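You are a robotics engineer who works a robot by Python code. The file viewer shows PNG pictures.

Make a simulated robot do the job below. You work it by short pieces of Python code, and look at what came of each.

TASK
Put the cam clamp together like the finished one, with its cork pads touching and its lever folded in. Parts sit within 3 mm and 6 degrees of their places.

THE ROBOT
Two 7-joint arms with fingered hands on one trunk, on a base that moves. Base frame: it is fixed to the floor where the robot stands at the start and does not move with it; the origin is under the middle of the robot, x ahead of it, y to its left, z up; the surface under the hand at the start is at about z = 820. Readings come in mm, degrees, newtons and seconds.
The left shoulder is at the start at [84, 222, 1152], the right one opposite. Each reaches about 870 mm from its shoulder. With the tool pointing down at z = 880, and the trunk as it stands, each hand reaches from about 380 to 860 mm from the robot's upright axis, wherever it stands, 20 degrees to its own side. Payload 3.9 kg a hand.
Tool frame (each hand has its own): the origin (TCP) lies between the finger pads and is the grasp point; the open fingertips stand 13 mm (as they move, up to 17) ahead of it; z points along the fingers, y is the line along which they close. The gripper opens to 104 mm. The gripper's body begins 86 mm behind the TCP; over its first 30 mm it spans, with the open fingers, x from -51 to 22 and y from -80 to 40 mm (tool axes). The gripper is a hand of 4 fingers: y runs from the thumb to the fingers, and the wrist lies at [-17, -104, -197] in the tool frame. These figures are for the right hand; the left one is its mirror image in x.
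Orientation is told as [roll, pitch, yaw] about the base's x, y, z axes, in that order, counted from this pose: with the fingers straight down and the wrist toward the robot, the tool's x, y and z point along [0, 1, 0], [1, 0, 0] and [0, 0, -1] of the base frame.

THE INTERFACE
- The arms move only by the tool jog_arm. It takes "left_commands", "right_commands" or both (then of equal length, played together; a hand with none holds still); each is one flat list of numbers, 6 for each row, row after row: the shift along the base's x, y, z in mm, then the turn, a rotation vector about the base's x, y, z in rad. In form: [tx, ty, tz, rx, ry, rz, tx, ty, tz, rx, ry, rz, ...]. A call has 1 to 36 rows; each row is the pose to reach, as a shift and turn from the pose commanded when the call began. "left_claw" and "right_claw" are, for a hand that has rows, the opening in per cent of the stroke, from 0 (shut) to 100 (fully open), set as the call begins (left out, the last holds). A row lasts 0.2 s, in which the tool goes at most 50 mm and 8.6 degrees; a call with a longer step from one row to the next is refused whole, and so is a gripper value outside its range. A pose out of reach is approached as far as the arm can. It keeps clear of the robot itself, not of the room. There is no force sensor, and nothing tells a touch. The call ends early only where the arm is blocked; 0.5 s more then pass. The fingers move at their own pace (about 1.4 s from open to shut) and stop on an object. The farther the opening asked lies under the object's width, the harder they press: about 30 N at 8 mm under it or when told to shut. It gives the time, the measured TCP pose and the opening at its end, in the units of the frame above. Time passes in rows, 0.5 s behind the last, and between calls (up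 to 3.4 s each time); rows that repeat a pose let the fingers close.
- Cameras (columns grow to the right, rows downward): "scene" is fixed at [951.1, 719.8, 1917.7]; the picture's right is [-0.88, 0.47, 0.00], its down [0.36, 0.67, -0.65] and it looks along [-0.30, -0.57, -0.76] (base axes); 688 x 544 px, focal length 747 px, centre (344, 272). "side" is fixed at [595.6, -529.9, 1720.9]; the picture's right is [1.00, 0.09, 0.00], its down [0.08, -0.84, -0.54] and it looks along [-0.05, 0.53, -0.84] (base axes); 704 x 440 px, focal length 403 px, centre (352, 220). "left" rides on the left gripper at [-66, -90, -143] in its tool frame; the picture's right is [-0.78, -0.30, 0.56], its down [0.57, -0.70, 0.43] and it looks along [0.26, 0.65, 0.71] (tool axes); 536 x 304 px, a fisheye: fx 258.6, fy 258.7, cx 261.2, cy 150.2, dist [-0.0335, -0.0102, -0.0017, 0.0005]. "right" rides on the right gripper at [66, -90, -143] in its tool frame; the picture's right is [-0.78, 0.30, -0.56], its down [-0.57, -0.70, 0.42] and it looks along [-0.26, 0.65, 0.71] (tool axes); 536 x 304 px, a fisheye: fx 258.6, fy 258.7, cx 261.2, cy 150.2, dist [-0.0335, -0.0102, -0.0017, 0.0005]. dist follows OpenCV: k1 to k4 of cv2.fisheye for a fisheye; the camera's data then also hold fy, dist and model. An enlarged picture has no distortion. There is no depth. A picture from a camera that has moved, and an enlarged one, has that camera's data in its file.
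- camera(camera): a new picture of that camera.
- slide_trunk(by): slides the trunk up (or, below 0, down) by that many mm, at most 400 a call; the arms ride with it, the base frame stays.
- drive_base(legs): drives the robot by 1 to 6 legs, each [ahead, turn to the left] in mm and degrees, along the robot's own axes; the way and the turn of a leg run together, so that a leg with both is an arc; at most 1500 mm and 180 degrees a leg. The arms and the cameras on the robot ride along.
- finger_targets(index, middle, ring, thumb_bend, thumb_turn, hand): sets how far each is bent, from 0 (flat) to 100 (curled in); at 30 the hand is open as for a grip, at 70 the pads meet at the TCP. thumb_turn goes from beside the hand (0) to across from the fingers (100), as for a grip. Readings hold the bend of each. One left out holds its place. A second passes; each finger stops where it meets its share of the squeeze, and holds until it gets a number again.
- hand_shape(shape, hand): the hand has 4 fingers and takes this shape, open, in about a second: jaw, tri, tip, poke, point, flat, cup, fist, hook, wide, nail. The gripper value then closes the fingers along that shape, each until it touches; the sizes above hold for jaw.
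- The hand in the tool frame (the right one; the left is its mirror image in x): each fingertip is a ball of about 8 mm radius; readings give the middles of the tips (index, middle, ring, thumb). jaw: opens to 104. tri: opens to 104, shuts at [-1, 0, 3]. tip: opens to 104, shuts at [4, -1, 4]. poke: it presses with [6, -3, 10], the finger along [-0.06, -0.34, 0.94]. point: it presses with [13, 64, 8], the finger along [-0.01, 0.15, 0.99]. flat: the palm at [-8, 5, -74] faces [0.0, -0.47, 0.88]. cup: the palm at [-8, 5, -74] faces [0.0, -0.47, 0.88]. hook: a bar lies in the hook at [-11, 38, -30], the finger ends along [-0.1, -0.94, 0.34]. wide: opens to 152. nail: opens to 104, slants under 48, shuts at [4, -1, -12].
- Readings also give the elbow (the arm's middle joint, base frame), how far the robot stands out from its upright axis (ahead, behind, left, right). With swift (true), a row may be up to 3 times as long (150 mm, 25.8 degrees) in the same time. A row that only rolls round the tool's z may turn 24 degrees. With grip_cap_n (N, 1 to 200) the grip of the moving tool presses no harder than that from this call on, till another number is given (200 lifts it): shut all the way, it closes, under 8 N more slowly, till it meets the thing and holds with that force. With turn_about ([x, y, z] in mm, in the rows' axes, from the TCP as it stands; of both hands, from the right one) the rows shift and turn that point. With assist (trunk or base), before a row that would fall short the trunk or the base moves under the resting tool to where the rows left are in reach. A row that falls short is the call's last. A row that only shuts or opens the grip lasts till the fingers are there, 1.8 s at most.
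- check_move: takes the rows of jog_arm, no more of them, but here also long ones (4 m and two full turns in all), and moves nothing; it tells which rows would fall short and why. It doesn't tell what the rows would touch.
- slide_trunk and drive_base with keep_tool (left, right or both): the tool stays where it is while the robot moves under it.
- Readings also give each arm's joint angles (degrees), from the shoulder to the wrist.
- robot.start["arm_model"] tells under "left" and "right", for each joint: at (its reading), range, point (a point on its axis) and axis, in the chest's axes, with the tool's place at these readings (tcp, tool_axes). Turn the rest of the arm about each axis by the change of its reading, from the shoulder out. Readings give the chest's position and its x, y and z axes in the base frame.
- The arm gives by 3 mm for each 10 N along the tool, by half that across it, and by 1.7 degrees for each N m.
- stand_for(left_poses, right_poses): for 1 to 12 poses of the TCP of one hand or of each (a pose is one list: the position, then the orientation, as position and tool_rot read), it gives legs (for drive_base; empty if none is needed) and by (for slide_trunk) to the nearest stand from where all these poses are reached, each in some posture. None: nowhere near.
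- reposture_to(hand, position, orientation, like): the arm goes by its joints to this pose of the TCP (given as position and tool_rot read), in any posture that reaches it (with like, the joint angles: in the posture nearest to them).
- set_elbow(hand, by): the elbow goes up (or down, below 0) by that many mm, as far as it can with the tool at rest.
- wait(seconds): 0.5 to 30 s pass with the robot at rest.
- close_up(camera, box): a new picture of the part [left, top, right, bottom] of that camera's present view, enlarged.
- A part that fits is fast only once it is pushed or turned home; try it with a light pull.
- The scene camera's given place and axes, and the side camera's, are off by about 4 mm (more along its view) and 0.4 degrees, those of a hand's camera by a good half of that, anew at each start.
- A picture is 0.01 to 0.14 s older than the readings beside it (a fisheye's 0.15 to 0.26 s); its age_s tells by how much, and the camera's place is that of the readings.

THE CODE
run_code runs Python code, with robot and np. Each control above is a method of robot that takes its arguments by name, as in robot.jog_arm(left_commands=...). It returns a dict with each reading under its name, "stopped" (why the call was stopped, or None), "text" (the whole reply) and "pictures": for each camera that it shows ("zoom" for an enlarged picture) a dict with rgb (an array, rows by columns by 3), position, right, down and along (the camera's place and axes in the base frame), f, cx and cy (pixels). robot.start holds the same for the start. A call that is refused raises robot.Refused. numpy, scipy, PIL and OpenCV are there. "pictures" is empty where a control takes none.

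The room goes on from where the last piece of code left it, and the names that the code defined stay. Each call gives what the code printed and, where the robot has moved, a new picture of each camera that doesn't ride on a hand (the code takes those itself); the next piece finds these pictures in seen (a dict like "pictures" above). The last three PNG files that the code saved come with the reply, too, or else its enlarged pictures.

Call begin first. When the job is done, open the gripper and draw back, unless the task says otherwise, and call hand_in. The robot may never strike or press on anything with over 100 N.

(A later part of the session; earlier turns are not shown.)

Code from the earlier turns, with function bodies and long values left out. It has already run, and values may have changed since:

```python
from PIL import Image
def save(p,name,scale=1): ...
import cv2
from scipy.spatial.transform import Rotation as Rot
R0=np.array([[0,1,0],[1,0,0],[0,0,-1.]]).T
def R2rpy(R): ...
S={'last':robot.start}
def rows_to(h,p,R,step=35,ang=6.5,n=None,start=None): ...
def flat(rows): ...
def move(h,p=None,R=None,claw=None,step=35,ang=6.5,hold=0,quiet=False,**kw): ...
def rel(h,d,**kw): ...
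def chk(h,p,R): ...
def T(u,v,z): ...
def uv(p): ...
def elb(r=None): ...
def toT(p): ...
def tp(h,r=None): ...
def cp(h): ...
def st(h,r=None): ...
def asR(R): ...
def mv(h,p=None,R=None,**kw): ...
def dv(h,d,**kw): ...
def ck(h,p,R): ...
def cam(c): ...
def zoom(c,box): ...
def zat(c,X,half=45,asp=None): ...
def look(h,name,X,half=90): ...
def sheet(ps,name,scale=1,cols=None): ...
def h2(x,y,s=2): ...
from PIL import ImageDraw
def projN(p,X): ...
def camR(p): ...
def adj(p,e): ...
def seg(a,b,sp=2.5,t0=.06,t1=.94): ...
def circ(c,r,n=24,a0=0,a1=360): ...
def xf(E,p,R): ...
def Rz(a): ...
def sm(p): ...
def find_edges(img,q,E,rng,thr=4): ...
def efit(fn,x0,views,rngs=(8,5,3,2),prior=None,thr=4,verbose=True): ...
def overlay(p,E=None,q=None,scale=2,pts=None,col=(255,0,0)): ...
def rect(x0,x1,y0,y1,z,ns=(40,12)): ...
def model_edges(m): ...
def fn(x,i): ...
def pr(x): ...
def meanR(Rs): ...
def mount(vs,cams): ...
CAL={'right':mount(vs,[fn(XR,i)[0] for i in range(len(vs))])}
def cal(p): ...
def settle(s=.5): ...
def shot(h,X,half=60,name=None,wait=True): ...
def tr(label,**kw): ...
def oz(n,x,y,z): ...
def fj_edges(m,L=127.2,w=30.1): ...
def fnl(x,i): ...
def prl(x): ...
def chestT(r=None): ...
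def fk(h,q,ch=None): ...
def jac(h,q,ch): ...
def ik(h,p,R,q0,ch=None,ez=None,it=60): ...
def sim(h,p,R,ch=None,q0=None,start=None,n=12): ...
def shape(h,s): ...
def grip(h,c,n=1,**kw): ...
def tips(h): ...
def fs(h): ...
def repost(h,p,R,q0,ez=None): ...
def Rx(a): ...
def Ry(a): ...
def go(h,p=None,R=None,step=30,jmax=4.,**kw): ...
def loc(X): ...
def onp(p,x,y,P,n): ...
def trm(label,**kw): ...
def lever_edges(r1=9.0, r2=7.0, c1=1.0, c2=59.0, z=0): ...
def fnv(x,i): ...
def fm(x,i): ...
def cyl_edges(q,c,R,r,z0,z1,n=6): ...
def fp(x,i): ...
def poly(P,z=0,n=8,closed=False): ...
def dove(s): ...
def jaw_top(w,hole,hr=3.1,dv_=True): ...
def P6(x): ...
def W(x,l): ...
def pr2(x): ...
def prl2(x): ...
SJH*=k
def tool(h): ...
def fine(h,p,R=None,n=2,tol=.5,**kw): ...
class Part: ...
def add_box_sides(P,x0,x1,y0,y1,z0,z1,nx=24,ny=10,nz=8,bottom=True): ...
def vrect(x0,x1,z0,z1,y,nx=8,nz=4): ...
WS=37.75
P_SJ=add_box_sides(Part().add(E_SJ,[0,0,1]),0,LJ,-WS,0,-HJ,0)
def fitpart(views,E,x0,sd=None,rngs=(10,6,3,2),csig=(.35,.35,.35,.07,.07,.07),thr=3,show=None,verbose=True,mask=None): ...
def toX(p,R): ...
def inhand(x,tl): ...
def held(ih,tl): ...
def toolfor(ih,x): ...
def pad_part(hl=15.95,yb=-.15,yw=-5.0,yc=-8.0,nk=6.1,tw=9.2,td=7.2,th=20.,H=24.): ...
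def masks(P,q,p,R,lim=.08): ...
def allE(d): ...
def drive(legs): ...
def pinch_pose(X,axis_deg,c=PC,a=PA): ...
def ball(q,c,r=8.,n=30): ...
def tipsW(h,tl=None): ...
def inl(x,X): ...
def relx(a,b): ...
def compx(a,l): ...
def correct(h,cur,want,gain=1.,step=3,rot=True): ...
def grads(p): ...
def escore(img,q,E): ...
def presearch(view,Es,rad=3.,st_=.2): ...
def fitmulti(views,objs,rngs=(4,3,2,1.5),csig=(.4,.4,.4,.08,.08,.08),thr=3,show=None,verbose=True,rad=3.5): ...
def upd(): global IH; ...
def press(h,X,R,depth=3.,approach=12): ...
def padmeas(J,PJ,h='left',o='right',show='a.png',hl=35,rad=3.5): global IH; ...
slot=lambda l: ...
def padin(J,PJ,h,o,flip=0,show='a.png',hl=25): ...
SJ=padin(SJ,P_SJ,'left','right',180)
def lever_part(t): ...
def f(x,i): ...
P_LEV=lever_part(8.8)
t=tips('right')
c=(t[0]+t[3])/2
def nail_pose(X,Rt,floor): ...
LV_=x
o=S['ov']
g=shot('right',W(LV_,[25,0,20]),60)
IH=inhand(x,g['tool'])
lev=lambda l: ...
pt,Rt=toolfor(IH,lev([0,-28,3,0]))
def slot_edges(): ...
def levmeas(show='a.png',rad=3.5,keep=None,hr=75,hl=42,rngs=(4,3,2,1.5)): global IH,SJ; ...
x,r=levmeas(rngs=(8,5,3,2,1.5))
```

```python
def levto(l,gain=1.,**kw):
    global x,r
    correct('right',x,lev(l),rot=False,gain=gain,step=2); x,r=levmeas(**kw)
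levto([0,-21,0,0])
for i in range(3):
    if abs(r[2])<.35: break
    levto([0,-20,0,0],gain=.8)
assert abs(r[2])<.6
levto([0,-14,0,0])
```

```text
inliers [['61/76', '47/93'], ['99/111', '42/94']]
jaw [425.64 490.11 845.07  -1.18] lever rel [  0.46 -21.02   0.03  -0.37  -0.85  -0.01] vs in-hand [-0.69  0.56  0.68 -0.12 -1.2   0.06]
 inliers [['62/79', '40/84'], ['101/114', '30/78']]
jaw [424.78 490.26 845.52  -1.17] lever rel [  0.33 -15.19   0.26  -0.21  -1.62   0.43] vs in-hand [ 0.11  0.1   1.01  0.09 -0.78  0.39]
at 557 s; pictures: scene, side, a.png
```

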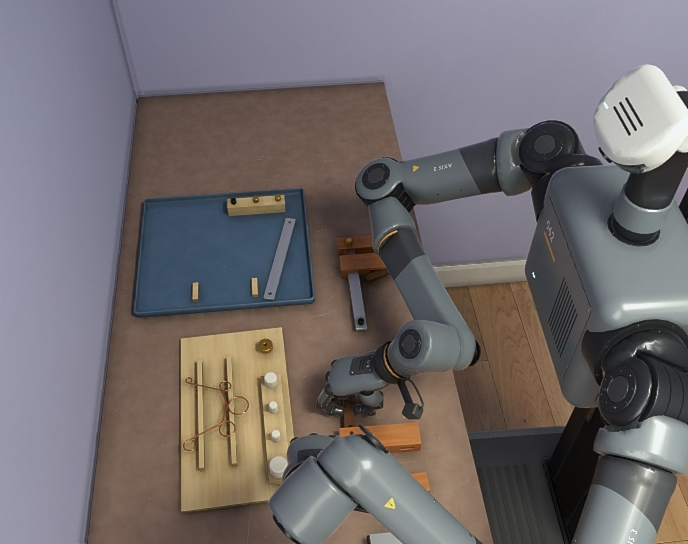

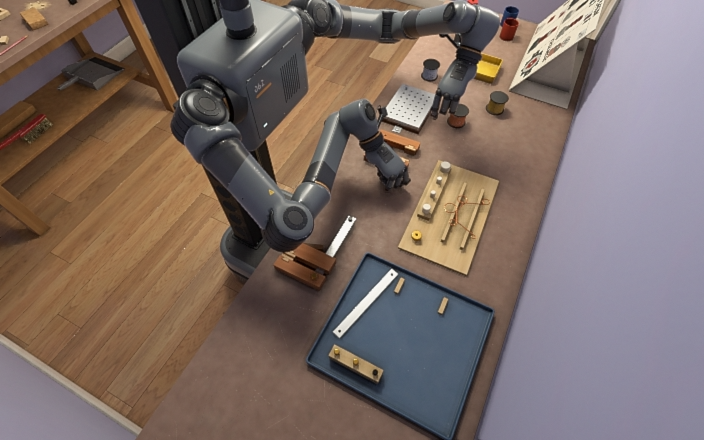

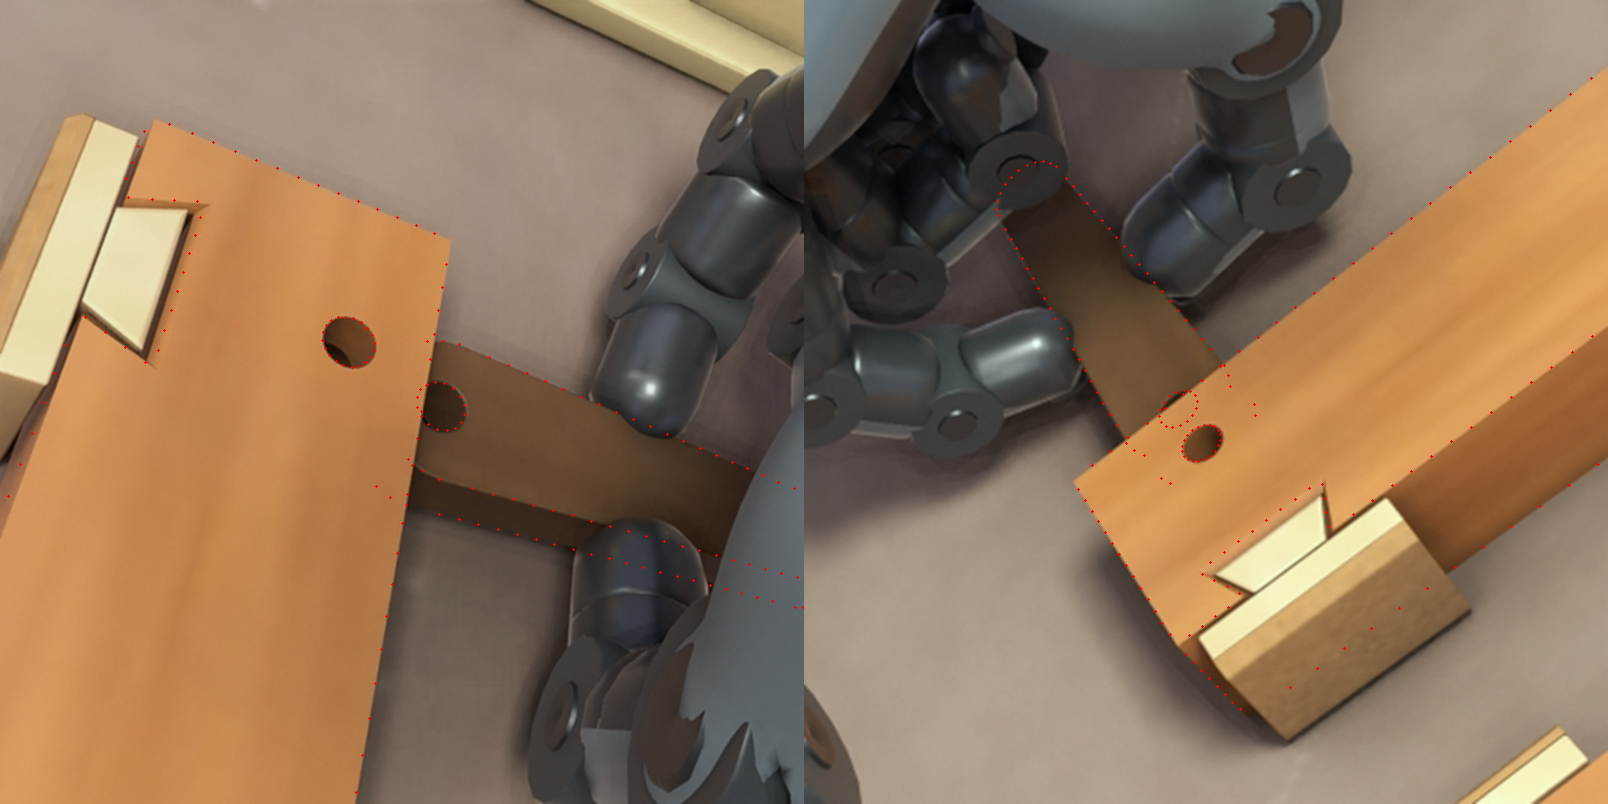

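```python
def levmeas(show='a.png',rad=1.5,hr=75,hl=42,rngs=(4,3,2,1.5),sd=(1,1,1,.5,.5,.5),upd=False):
    global IH,SJ
    settle(); x0=held(IH,tool('right'))
    c=(W(x0,[12,0,-4])+W(SJ,SJH))/2; g1=shot('right',c,hr,wait=False); g2=shot('left',c,hl,wait=False); S['g']=(g1,g2)
    Pl=Part(); r0=relx(SJ,x0); p,R=P6(r0)
    for E,n in P_LEV.L:
        k=((E[:,:3]@R.T+p)[:,1]<-WS-7)
        if k.any(): Pl.L.append((E[k],n))
    SJ,x=fitmulti([g1,g2],[(P_SJ,SJ,[2,2,.5,1.5]),(Pl,x0,sd)],show=show,rad=rad,thr=2,rngs=rngs)
    r=relx(SJ,x)-[SJH[0],SJH[1],-7.6,-90,0,0]; print('jaw',SJ,'lever rel',r,'vs in-hand',x-x0)
    if upd: IH=inhand(x,g1['tool'])
    return x,r
levto([0,-8,0,0]); levto([0,-2,0,0])
```

```text
inliers [['63/97', '21/58'], ['89/115', '28/48']]
jaw [425.22 490.03 845.18  -0.65] lever rel [ 0.98 -7.18  0.94 -0.69 -1.03  0.19] vs in-hand [-0.1   0.87 -0.04  0.14  0.62 -0.23]
 inliers [['65/104', '14/56'], ['88/116', '18/46']]
jaw [425.43 489.83 844.79  -0.54] lever rel [-0.2  -5.89  0.95 -1.84 -2.2   0.74] vs in-hand [ 0.62 -2.37 -0.28 -0.93 -0.56  0.26]
at 560 s; pictures: scene, side, a.png
```

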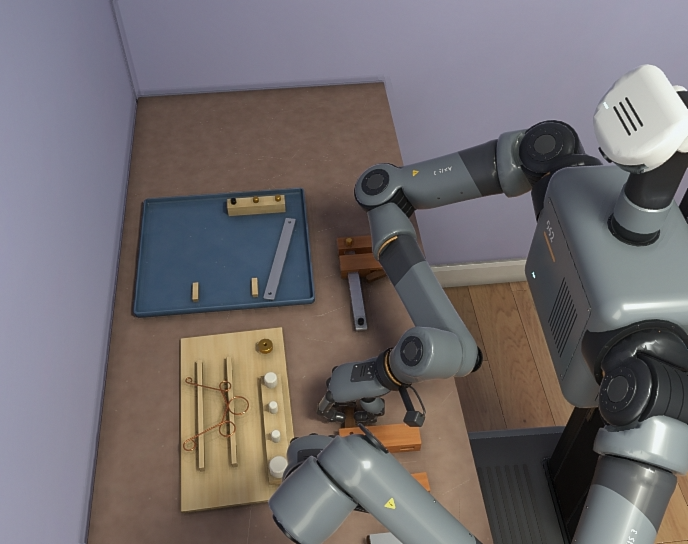

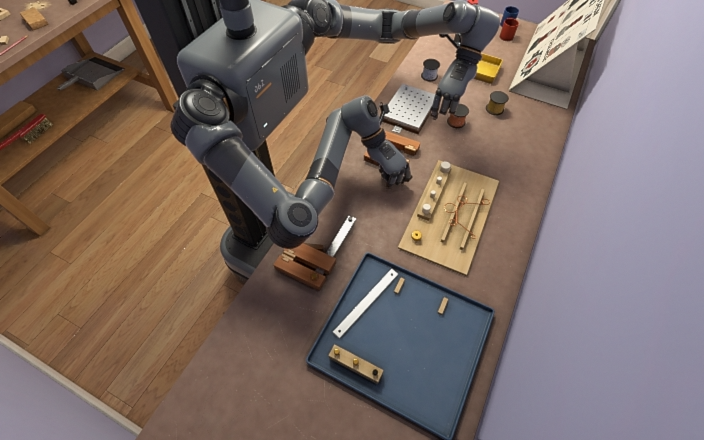

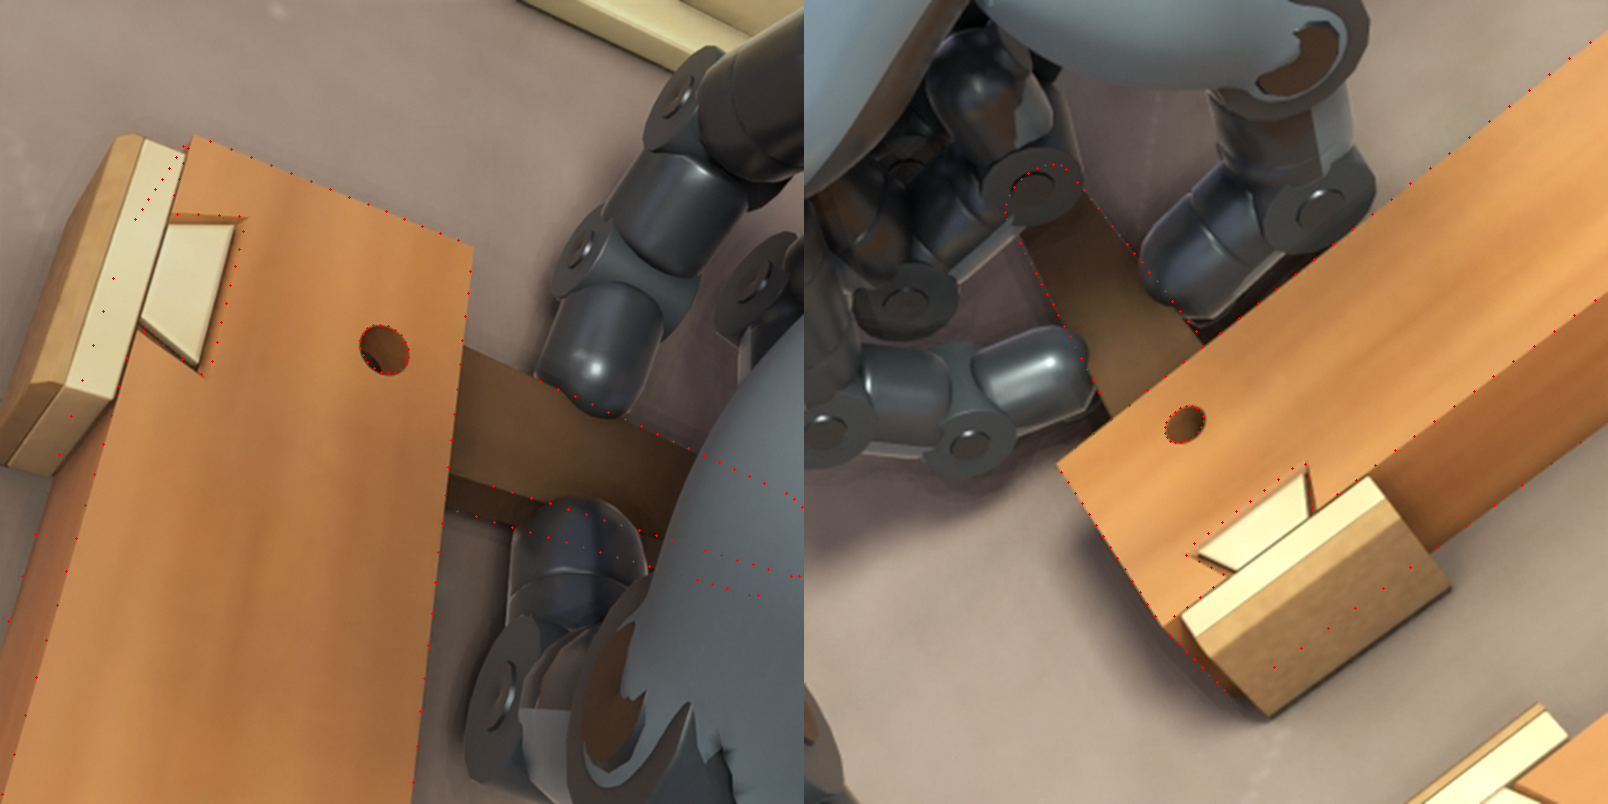

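```python
def viewpose(h,X,dirn,dist,yaw,dt=(-.40,.17,.90)):
    """tool pose so that the camera looks at X along dirn from dist; dt: where in the tool frame (left hand) the line of sight runs"""
    dt=np.array(dt,float)*([1,1,1] if h=='left' else [-1,1,1]); dt/=np.linalg.norm(dt); d=np.array(dirn,float); d/=np.linalg.norm(d)
    Ra=Rz(yaw)@R0; a=Ra@dt; ax=np.cross(a,d); R=Rot.from_rotvec(ax/np.linalg.norm(ax)*np.arccos(a@d)).as_matrix()@Ra
    return np.array(X)-d*dist-R@CAL[h][0],R
Hh=W(SJ,SJH)
for yaw in(0,-20,-40):
    p,R=viewpose('left',Hh,[0,-.03,-1],270,yaw); Q,e,pts=sim('left',p,R); print(yaw,p,R2rpy(R),'wrist',p+R@[17,-104,-197],Q[-1].round(),pts[3].round(),ck('left',p,R).split('\n')[0][:200])
p,R=tp('right'); print('right wrist',p+R@[-17,-104,-197],'cam',p+R@CAL['right'][0])
```

```text
0 [601.93 588.83 990.77] [22.22  9.85  1.63] wrist [ 533.45  528.09 1194.57] [  51.   63.  -37.  131.   53. -115.   54.] [ 373.  811. 1059.] every row is in reach
-20 [639.77 558.12 991.69] [ 22.31   9.26 -18.21] wrist [ 552.66  524.63 1194.68] [  51.   58.  -36.  127.   50. -105.   34.] [ 384.  796. 1045.] every row is in reach
-40 [664.92 516.4  992.94] [ 22.59   8.74 -38.02] wrist [ 569.54  514.84 1194.97] [ 52.  53. -36. 123.  51. -96.  17.] [ 397.  778. 1036.] every row is in reach
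right wrist [ 420.35  434.4  1016.64] cam [458.28 511.3  968.31]
at 560 s; pictures: scene, side
```

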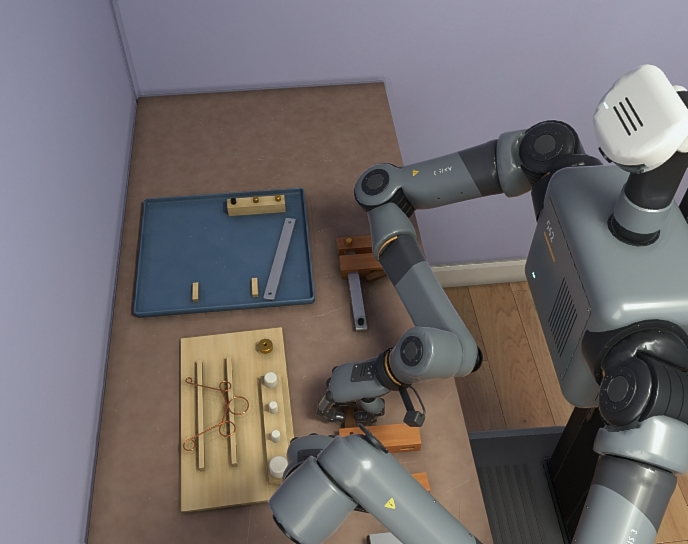

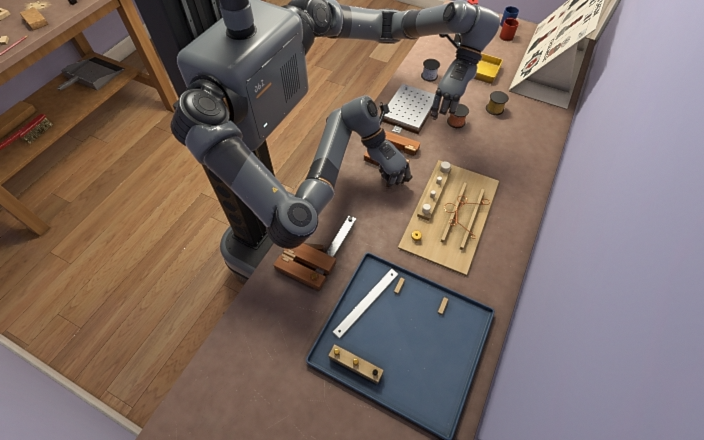

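```python
p,R=viewpose('left',Hh,[0,-.03,-1],270,-25)
go('left',[640,620,995],None,step=20); go('left',p,R,step=15)
g=shot('left',Hh,25); gz=shot('left',Hh,12,wait=False); print(g['f'],gz['f'])
def crop(g,X,half=50,scale=8,gain=1.,E=None,gamma=1.):
    c=projN(g,X)[0]; x0,y0=int(c[0])-half,int(c[1])-half
    a=np.asarray(g['rgb']).astype(float); a=np.pad(a,((half,half),(half,half),(0,0)))[y0+half:y0+3*half,x0+half:x0+3*half]
    im=Image.fromarray(np.clip(255*(a/255)**gamma*gain,0,255).astype(np.uint8)).resize((2*half*scale,)*2,Image.BICUBIC)
    if E is not None:
        d=ImageDraw.Draw(im)
        for x_,y_ in (projN(g,E[:,:3])-[x0,y0]+.5)*scale-.5: d.ellipse([x_-1.5,y_-1.5,x_+1.5,y_+1.5],fill=(0,255,0))
    return np.array(im)
sheet([np.array(Image.fromarray(g['rgb']).resize((800,800))),crop(gz,Hh,50,8,gamma=.5)],'a.png')
```

```text
left pos [642.61 620.77 994.2 ] rot [ -0.1   0.2 -92.3] w 36.3 | cmd [640. 620. 995.] [  0.   0. -92.] | J [  43   60  -11   99  106 -101  -48] elb [ 358.  816. 1038.] | stop None t 561.2
left pos [647.87 549.97 991.7 ] rot [ 22.3   9.  -23.2] w 36.3 | cmd [647.39 548.55 991.98] [ 22.36   9.12 -23.17] | J [  52   59  -37  126   51 -101   31] elb [ 386.  800. 1053.] | stop None t 566.1
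961.7 1999.5
at 567 s; pictures: scene, side, a.png
```

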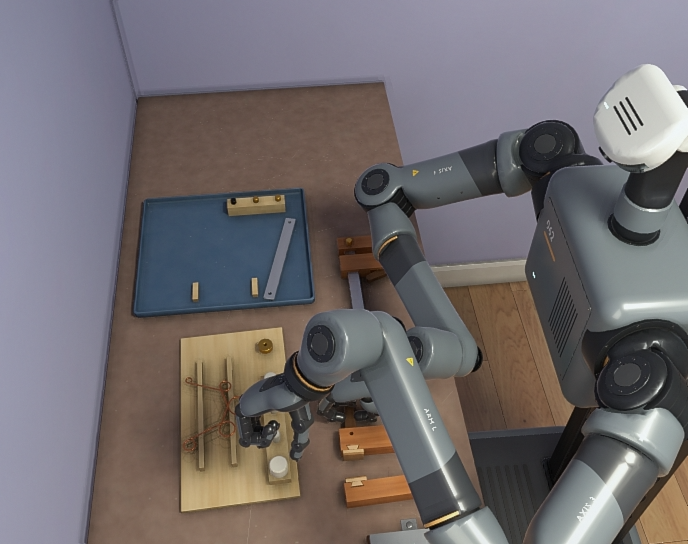

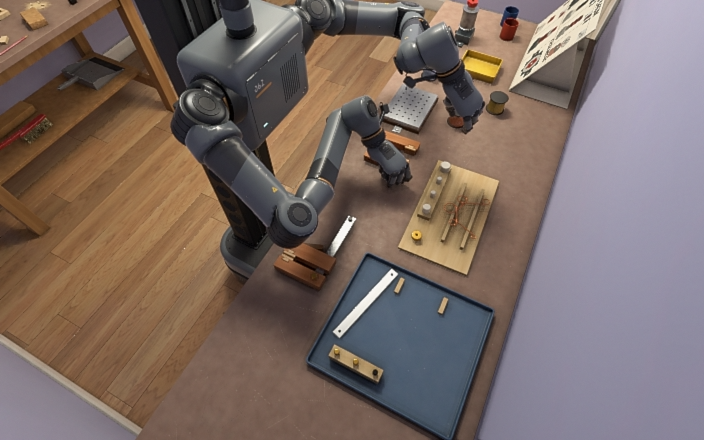

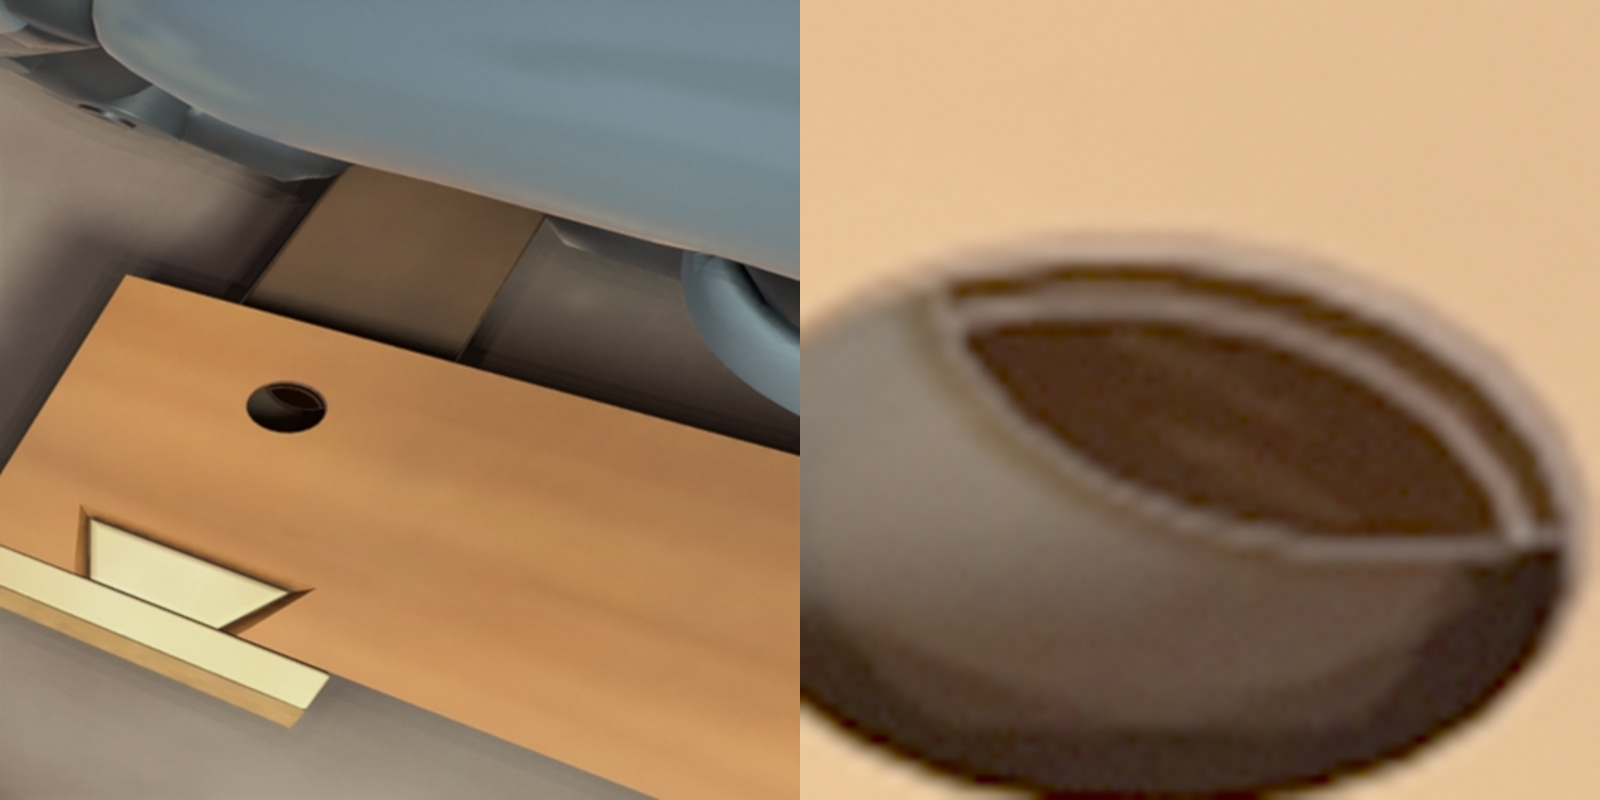

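```python
def ortho(g,q,X,c,z,half=6,res=60,gamma=.55,circles=(),grid=1):
    n=int(2*half*res); s=(np.arange(n)-n/2+.5)/res
    xx,yy=np.meshgrid(s,-s); p,R=P6(X)
    Pw=np.c_[(xx+c[0]).ravel(),(yy+c[1]).ravel(),np.full(n*n,z)]@R.T+p
    a=projN(q,Pw).reshape(n,n,2).astype(np.float32)
    im=cv2.remap(np.asarray(g['rgb']).astype(np.uint8),a[...,0],a[...,1],cv2.INTER_CUBIC)
    im=Image.fromarray((255*(im/255.)**gamma).astype(np.uint8)); d=ImageDraw.Draw(im)
    for k in np.arange(-int(half),int(half)+1,grid):
        t=n/2+k*res; d.line([t,0,t,10+10*(k==0)],fill=(0,0,255)); d.line([0,t,10+10*(k==0),t],fill=(0,0,255))
    for cx,cy,r_,col in circles:
        for an in np.linspace(0,2*np.pi,40,endpoint=False):
            u_=n/2+(cx+r_*np.cos(an))*res; v_=n/2-(cy+r_*np.sin(an))*res; d.ellipse([u_-1.5,v_-1.5,u_+1.5,v_+1.5],fill=col)
    return np.array(im)
def samecam(gz,q):
    o=dict(gz)
    for k in('position','right','down','along'): o[k]=q[k]
    return o
def downhole(h,J,PJ,Hl,z,name='a.png',half=28):
    g=shot(h,W(J,Hl),half); gz=shot(h,W(J,Hl),14,wait=False)
    J2,=fitmulti([g],[(PJ,J,[3,3,.3,1.5])],rngs=(6,4,3,2),verbose=False); q=samecam(gz,S['cams'][0])
    E=xf(circ(Hl,3.08,40),*P6(J2)); e=efit(lambda x,i:(adj(q,np.r_[x,0,0,0,0]),E),[0,0],[gz],rngs=(12,6,3),verbose=False); q=adj(q,np.r_[e,0,0,0,0])
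    cl=inl(J2,q['position'])-Hl; print('jaw',J2,'camera over hole',cl,'parallax of top rim at z',-cl[:2]*(-z)/cl[2])
    im=ortho(gz,q,J2,Hl,z,circles=[(0,0,3.2,(0,255,0))]); Image.fromarray(im).save(name); S['dh']=(gz,q,J2)
    return J2
SJ=downhole('left',SJ,P_SJ,SJH,-7.8)
```

```text
jaw [425.51 490.77 845.18  -0.41] camera over hole [  0.06   9.22 269.14] parallax of top rim at z [-0.   -0.27]
at 567 s; pictures: scene, side, a.png
```

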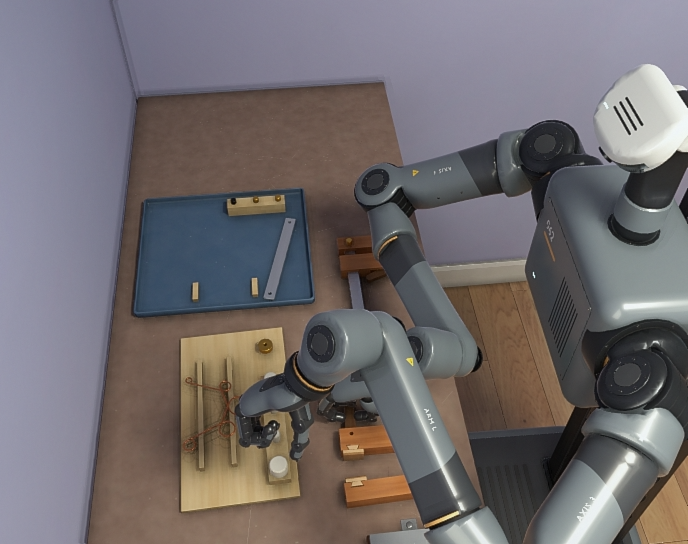

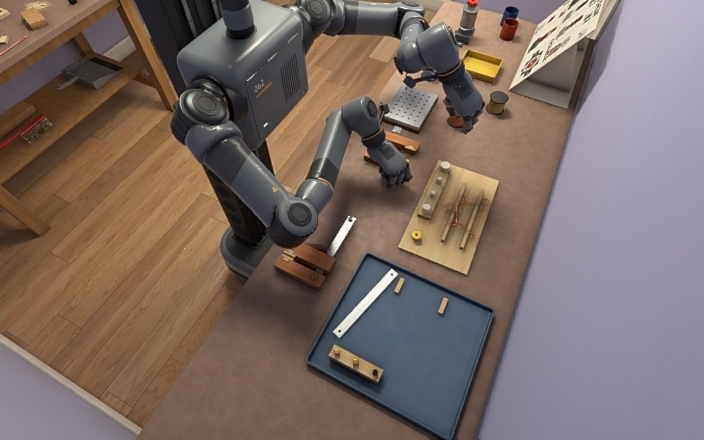

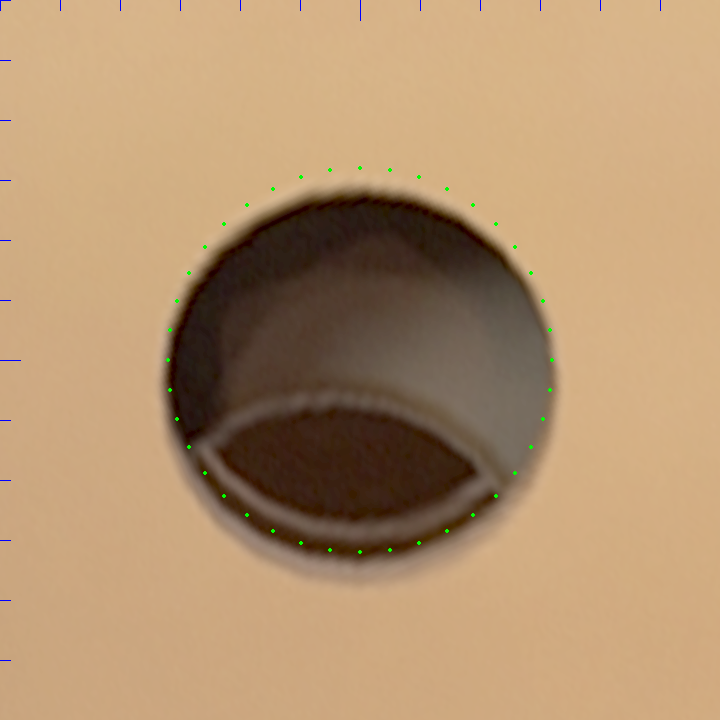

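```python
dv('right',Rz(SJ[3])@[0.45,3.5,0],step=1.5)
SJ=downhole('left',SJ,P_SJ,SJH,-7.8)
```

```text
right pos [534.32 424.93 822.2 ] rot [  1.   -2.3 -16.6] w 10.8 | cmd [531.9  425.1  823.82] [  0.87  -2.16 -16.78] | J [  61   27  -82  122   26 -108  116] elb [433.  87. 995.] | stop None t 567.8
jaw [425.31 490.57 845.39  -0.27] camera over hole [  0.14   9.25 269.24] parallax of top rim at z [-0.   -0.27]
at 568 s; pictures: scene, side, a.png
```

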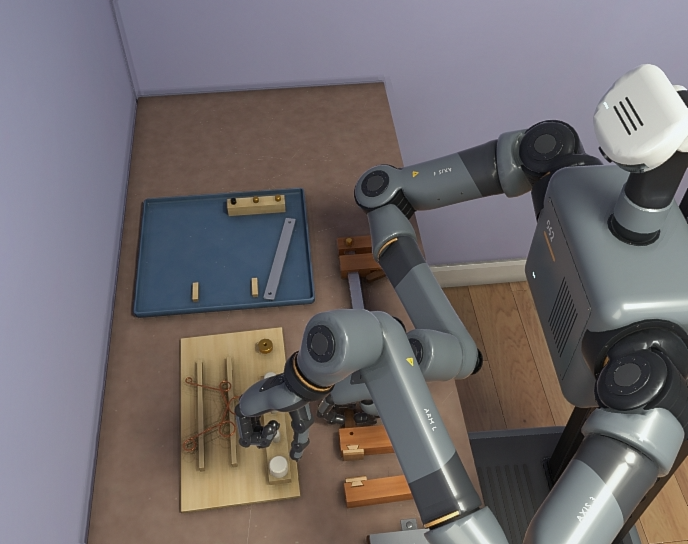

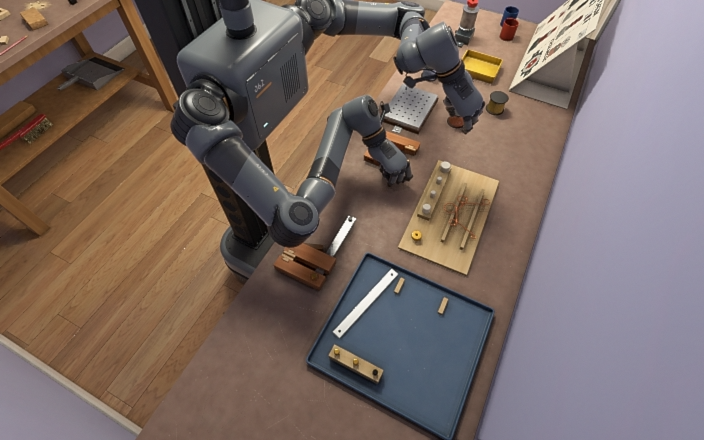

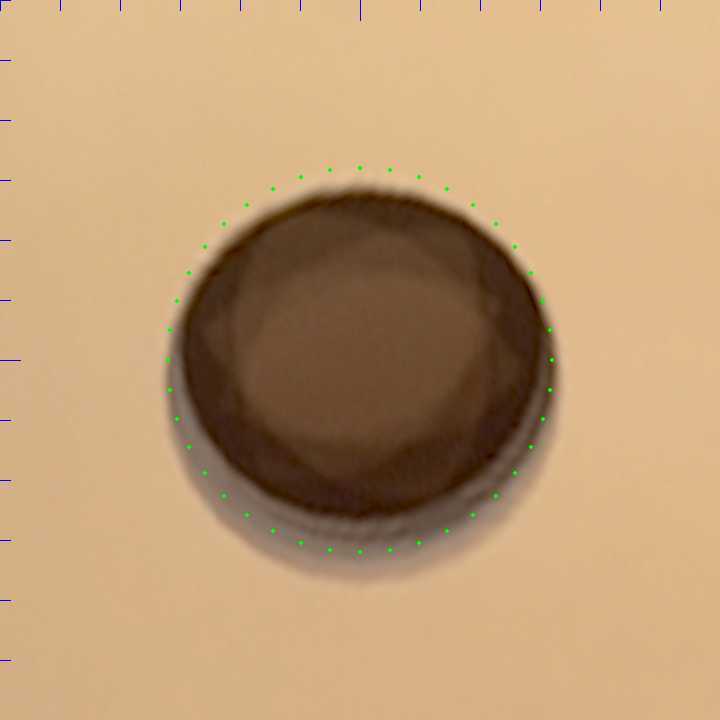

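```python
grip('right',26,n=2); fs('right')
SJ=downhole('left',SJ,P_SJ,SJH,-7.8)
save(shot('right',W(SJ,SJH+[0,-15,0]),70),'b.png',1.5)
```

```text
right nail w 27.1 bend [71.0, 93.0, 95.0, 50.0, 100.0] tips [[8.9, 20.0, -12.7], [-11.6, -2.8, -47.4], [-30.4, -7.7, -54.7], [0.0, -23.4, -13.4]]
jaw [425.3  490.5  845.53  -0.23] camera over hole [  0.08   9.21 269.18] parallax of top rim at z [-0.   -0.27]
at 571 s; pictures: scene, side, a.png, b.png
```

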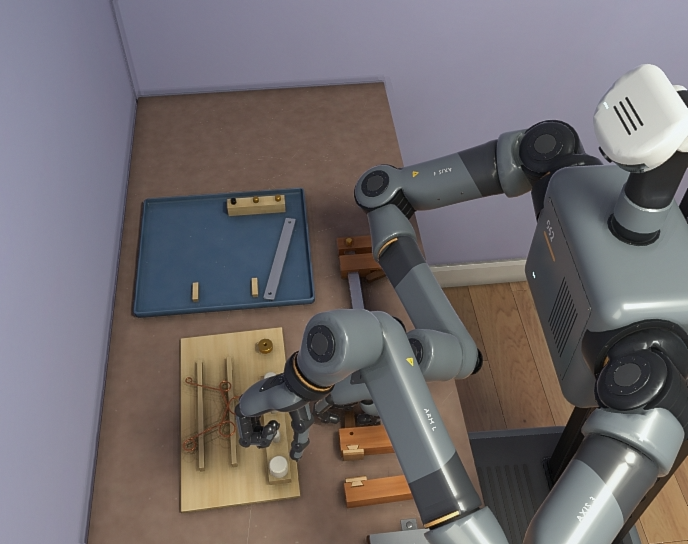

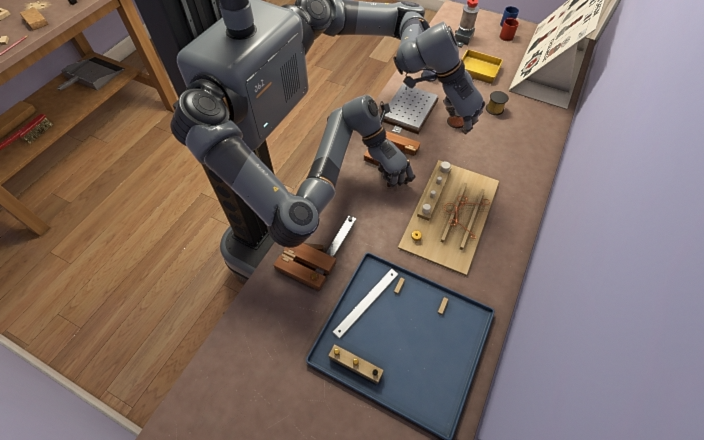

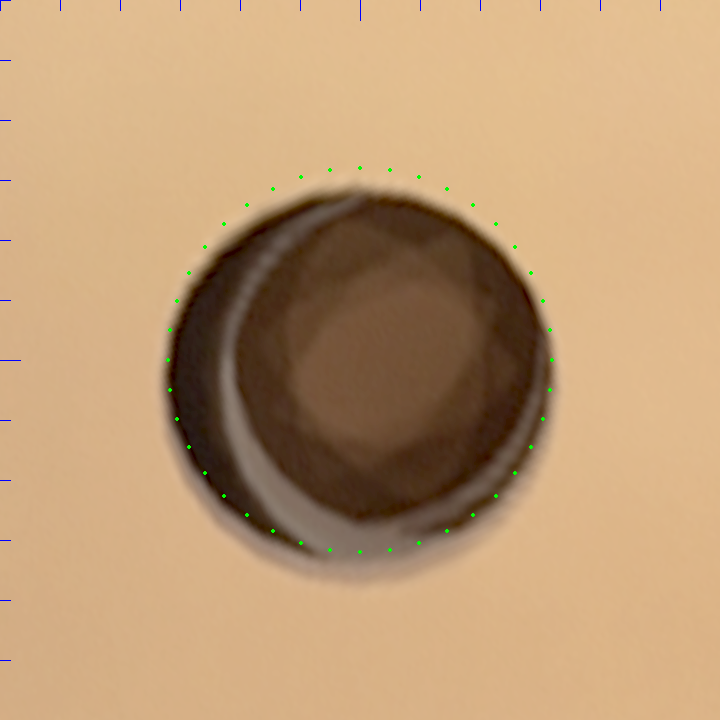

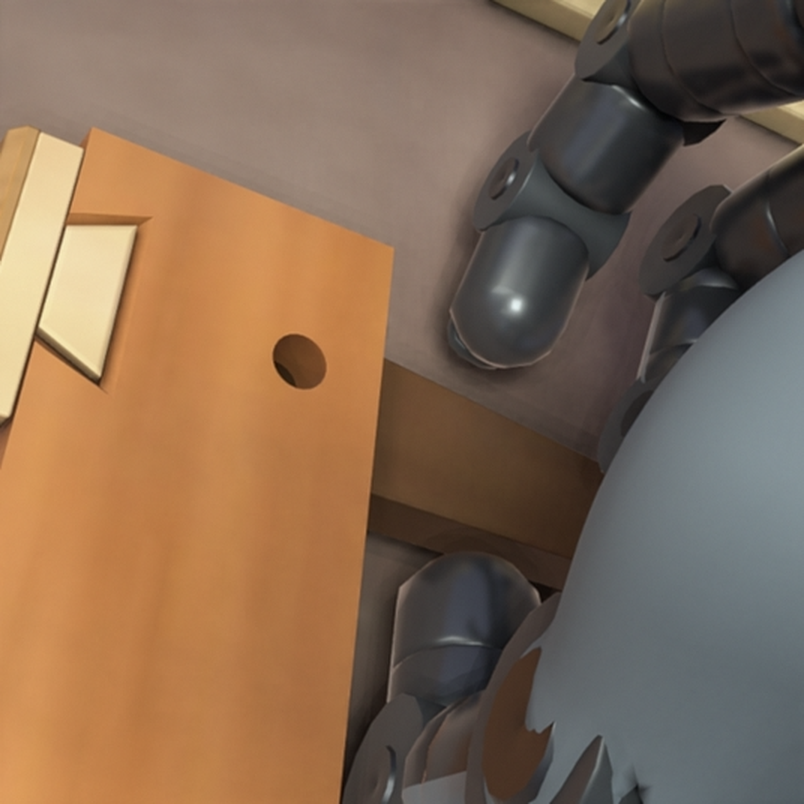

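```python
grip('right',0,n=1,grip_cap_n=2); settle(1); fs('right')
SJ=downhole('left',SJ,P_SJ,SJH,-7.8)
```

```text
right nail w 12.6 bend [74.0, 95.0, 98.0, 50.0, 100.0] tips [[8.2, 11.1, -11.3], [-11.3, -3.0, -49.8], [-30.3, -6.9, -58.8], [0.0, -16.9, -14.7]]
jaw [425.29 491.   845.84  -0.48] camera over hole [  0.2    9.42 268.68] parallax of top rim at z [-0.01 -0.27]
at 574 s; pictures: scene, side, a.png
```

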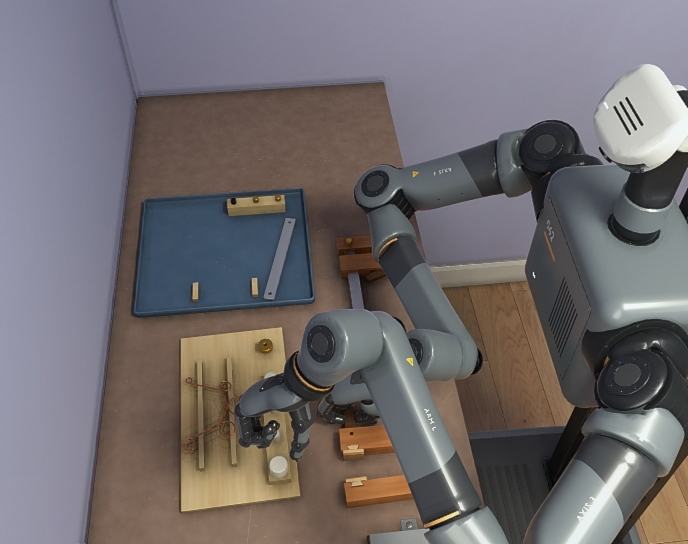

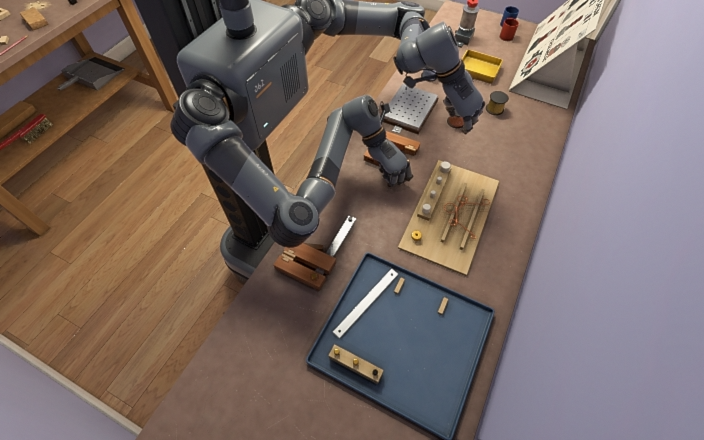

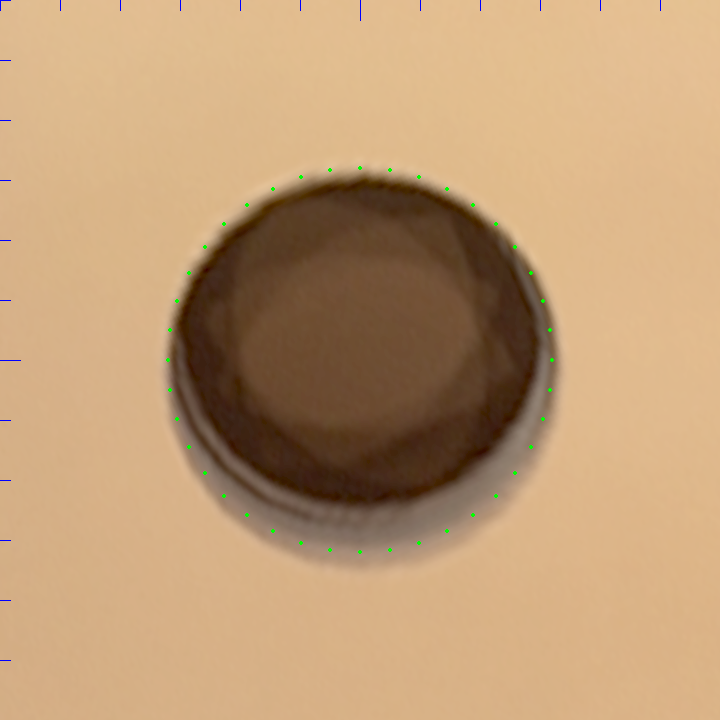

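```python
dv('right',[-.4,0,0],quiet=True)
SJ=downhole('left',SJ,P_SJ,SJH,-7.8,name='a.png')
grip('right',24,n=2); fs('right')
SJ=downhole('left',SJ,P_SJ,SJH,-7.8,name='b.png')
```

```text
jaw [425.29 491.02 846.06  -0.47] camera over hole [  0.1    9.18 268.44] parallax of top rim at z [-0.   -0.27]
right nail w 24.6 bend [71.0, 93.0, 95.0, 50.0, 100.0] tips [[9.5, 19.0, -12.1], [-10.9, -3.6, -46.0], [-30.0, -7.4, -54.1], [0.1, -20.8, -13.0]]
jaw [425.31 491.03 846.25  -0.48] camera over hole [  0.08   9.17 268.29] parallax of top rim at z [-0.   -0.27]
at 576 s; pictures: scene, side, a.png, b.png
```

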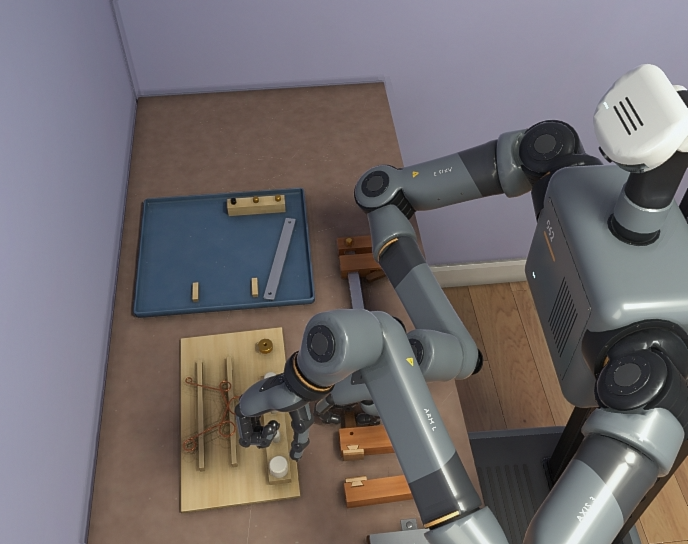

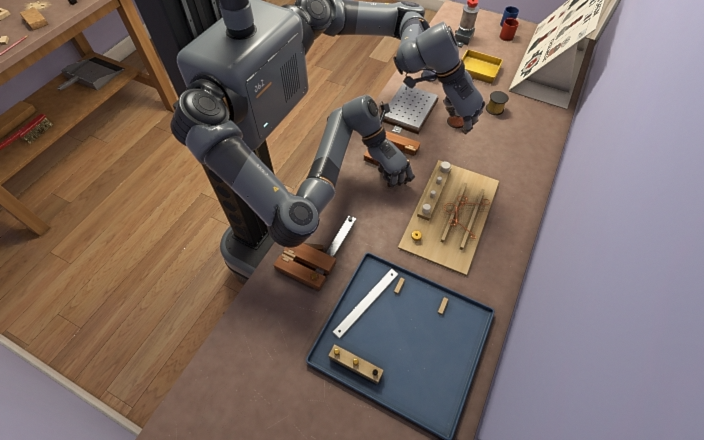

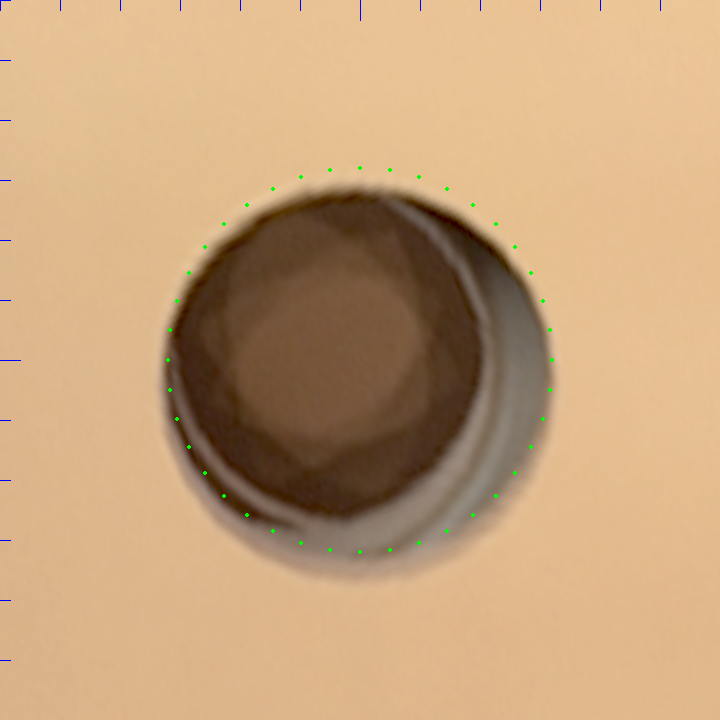

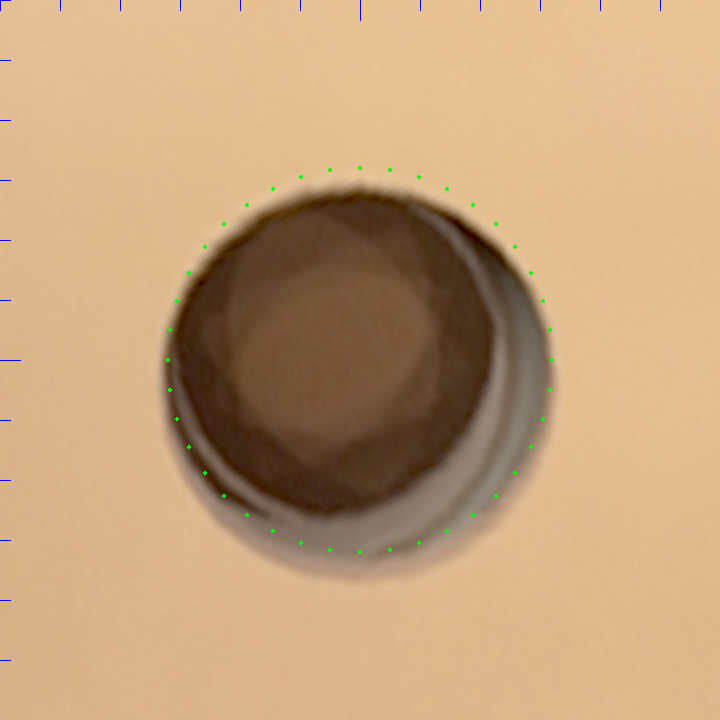

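```python
grip('right',0,n=1,grip_cap_n=2); settle(1)
dv('right',[.4,0,0],quiet=True)
SJ[2]=844.8; SJ=downhole('left',SJ,P_SJ,SJH,-7.8,name='a.png')
```

```text
jaw [425.06 490.56 845.08  -0.21] camera over hole [  0.26   9.19 269.33] parallax of top rim at z [-0.01 -0.27]
at 580 s; pictures: scene, side, a.png
```

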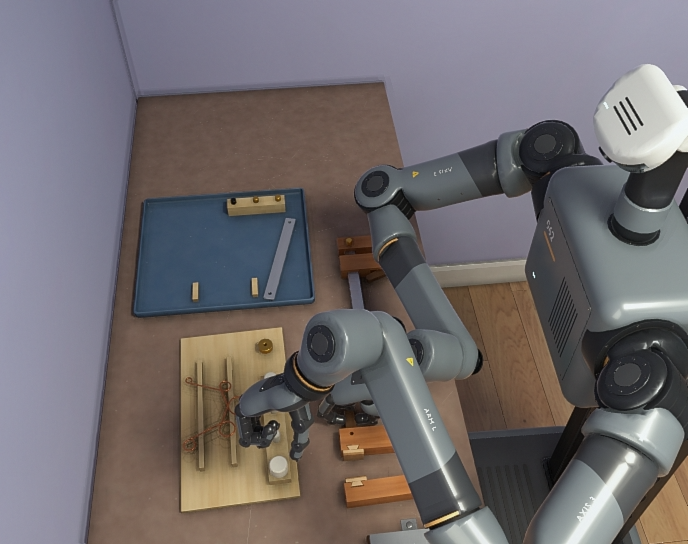

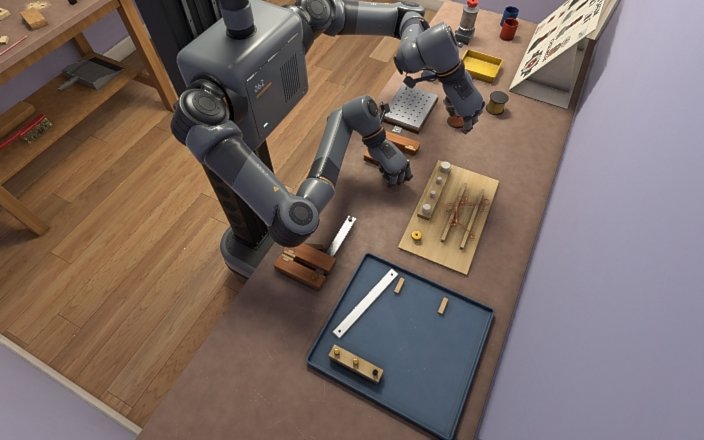

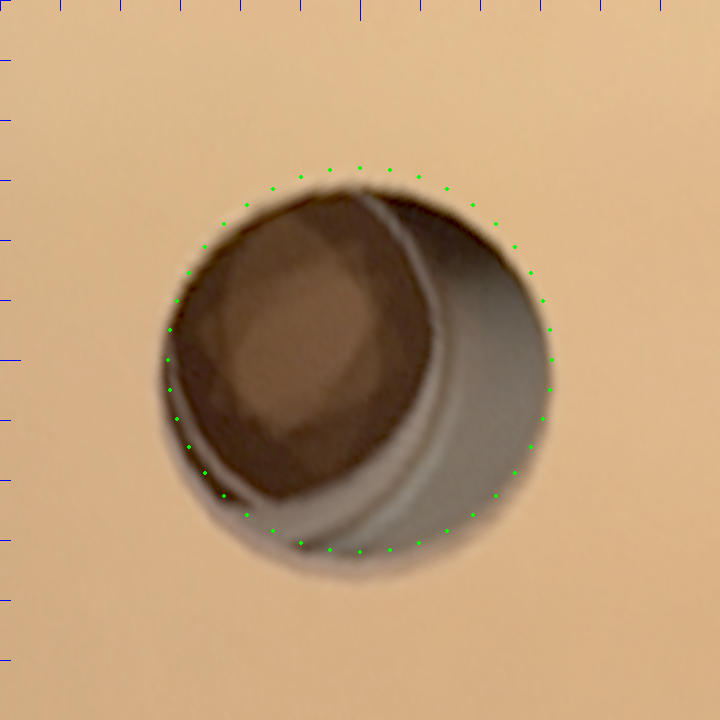

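```python
dv('right',[1.3,-.1,0],quiet=True,step=.7)
SJ[2]=844.8; SJ=downhole('left',SJ,P_SJ,SJH,-7.8,name='a.png')
```

```text
jaw [425.05 490.55 845.09  -0.21] camera over hole [  0.29   9.18 269.31] parallax of top rim at z [-0.01 -0.27]
at 581 s; pictures: scene, side, a.png
```

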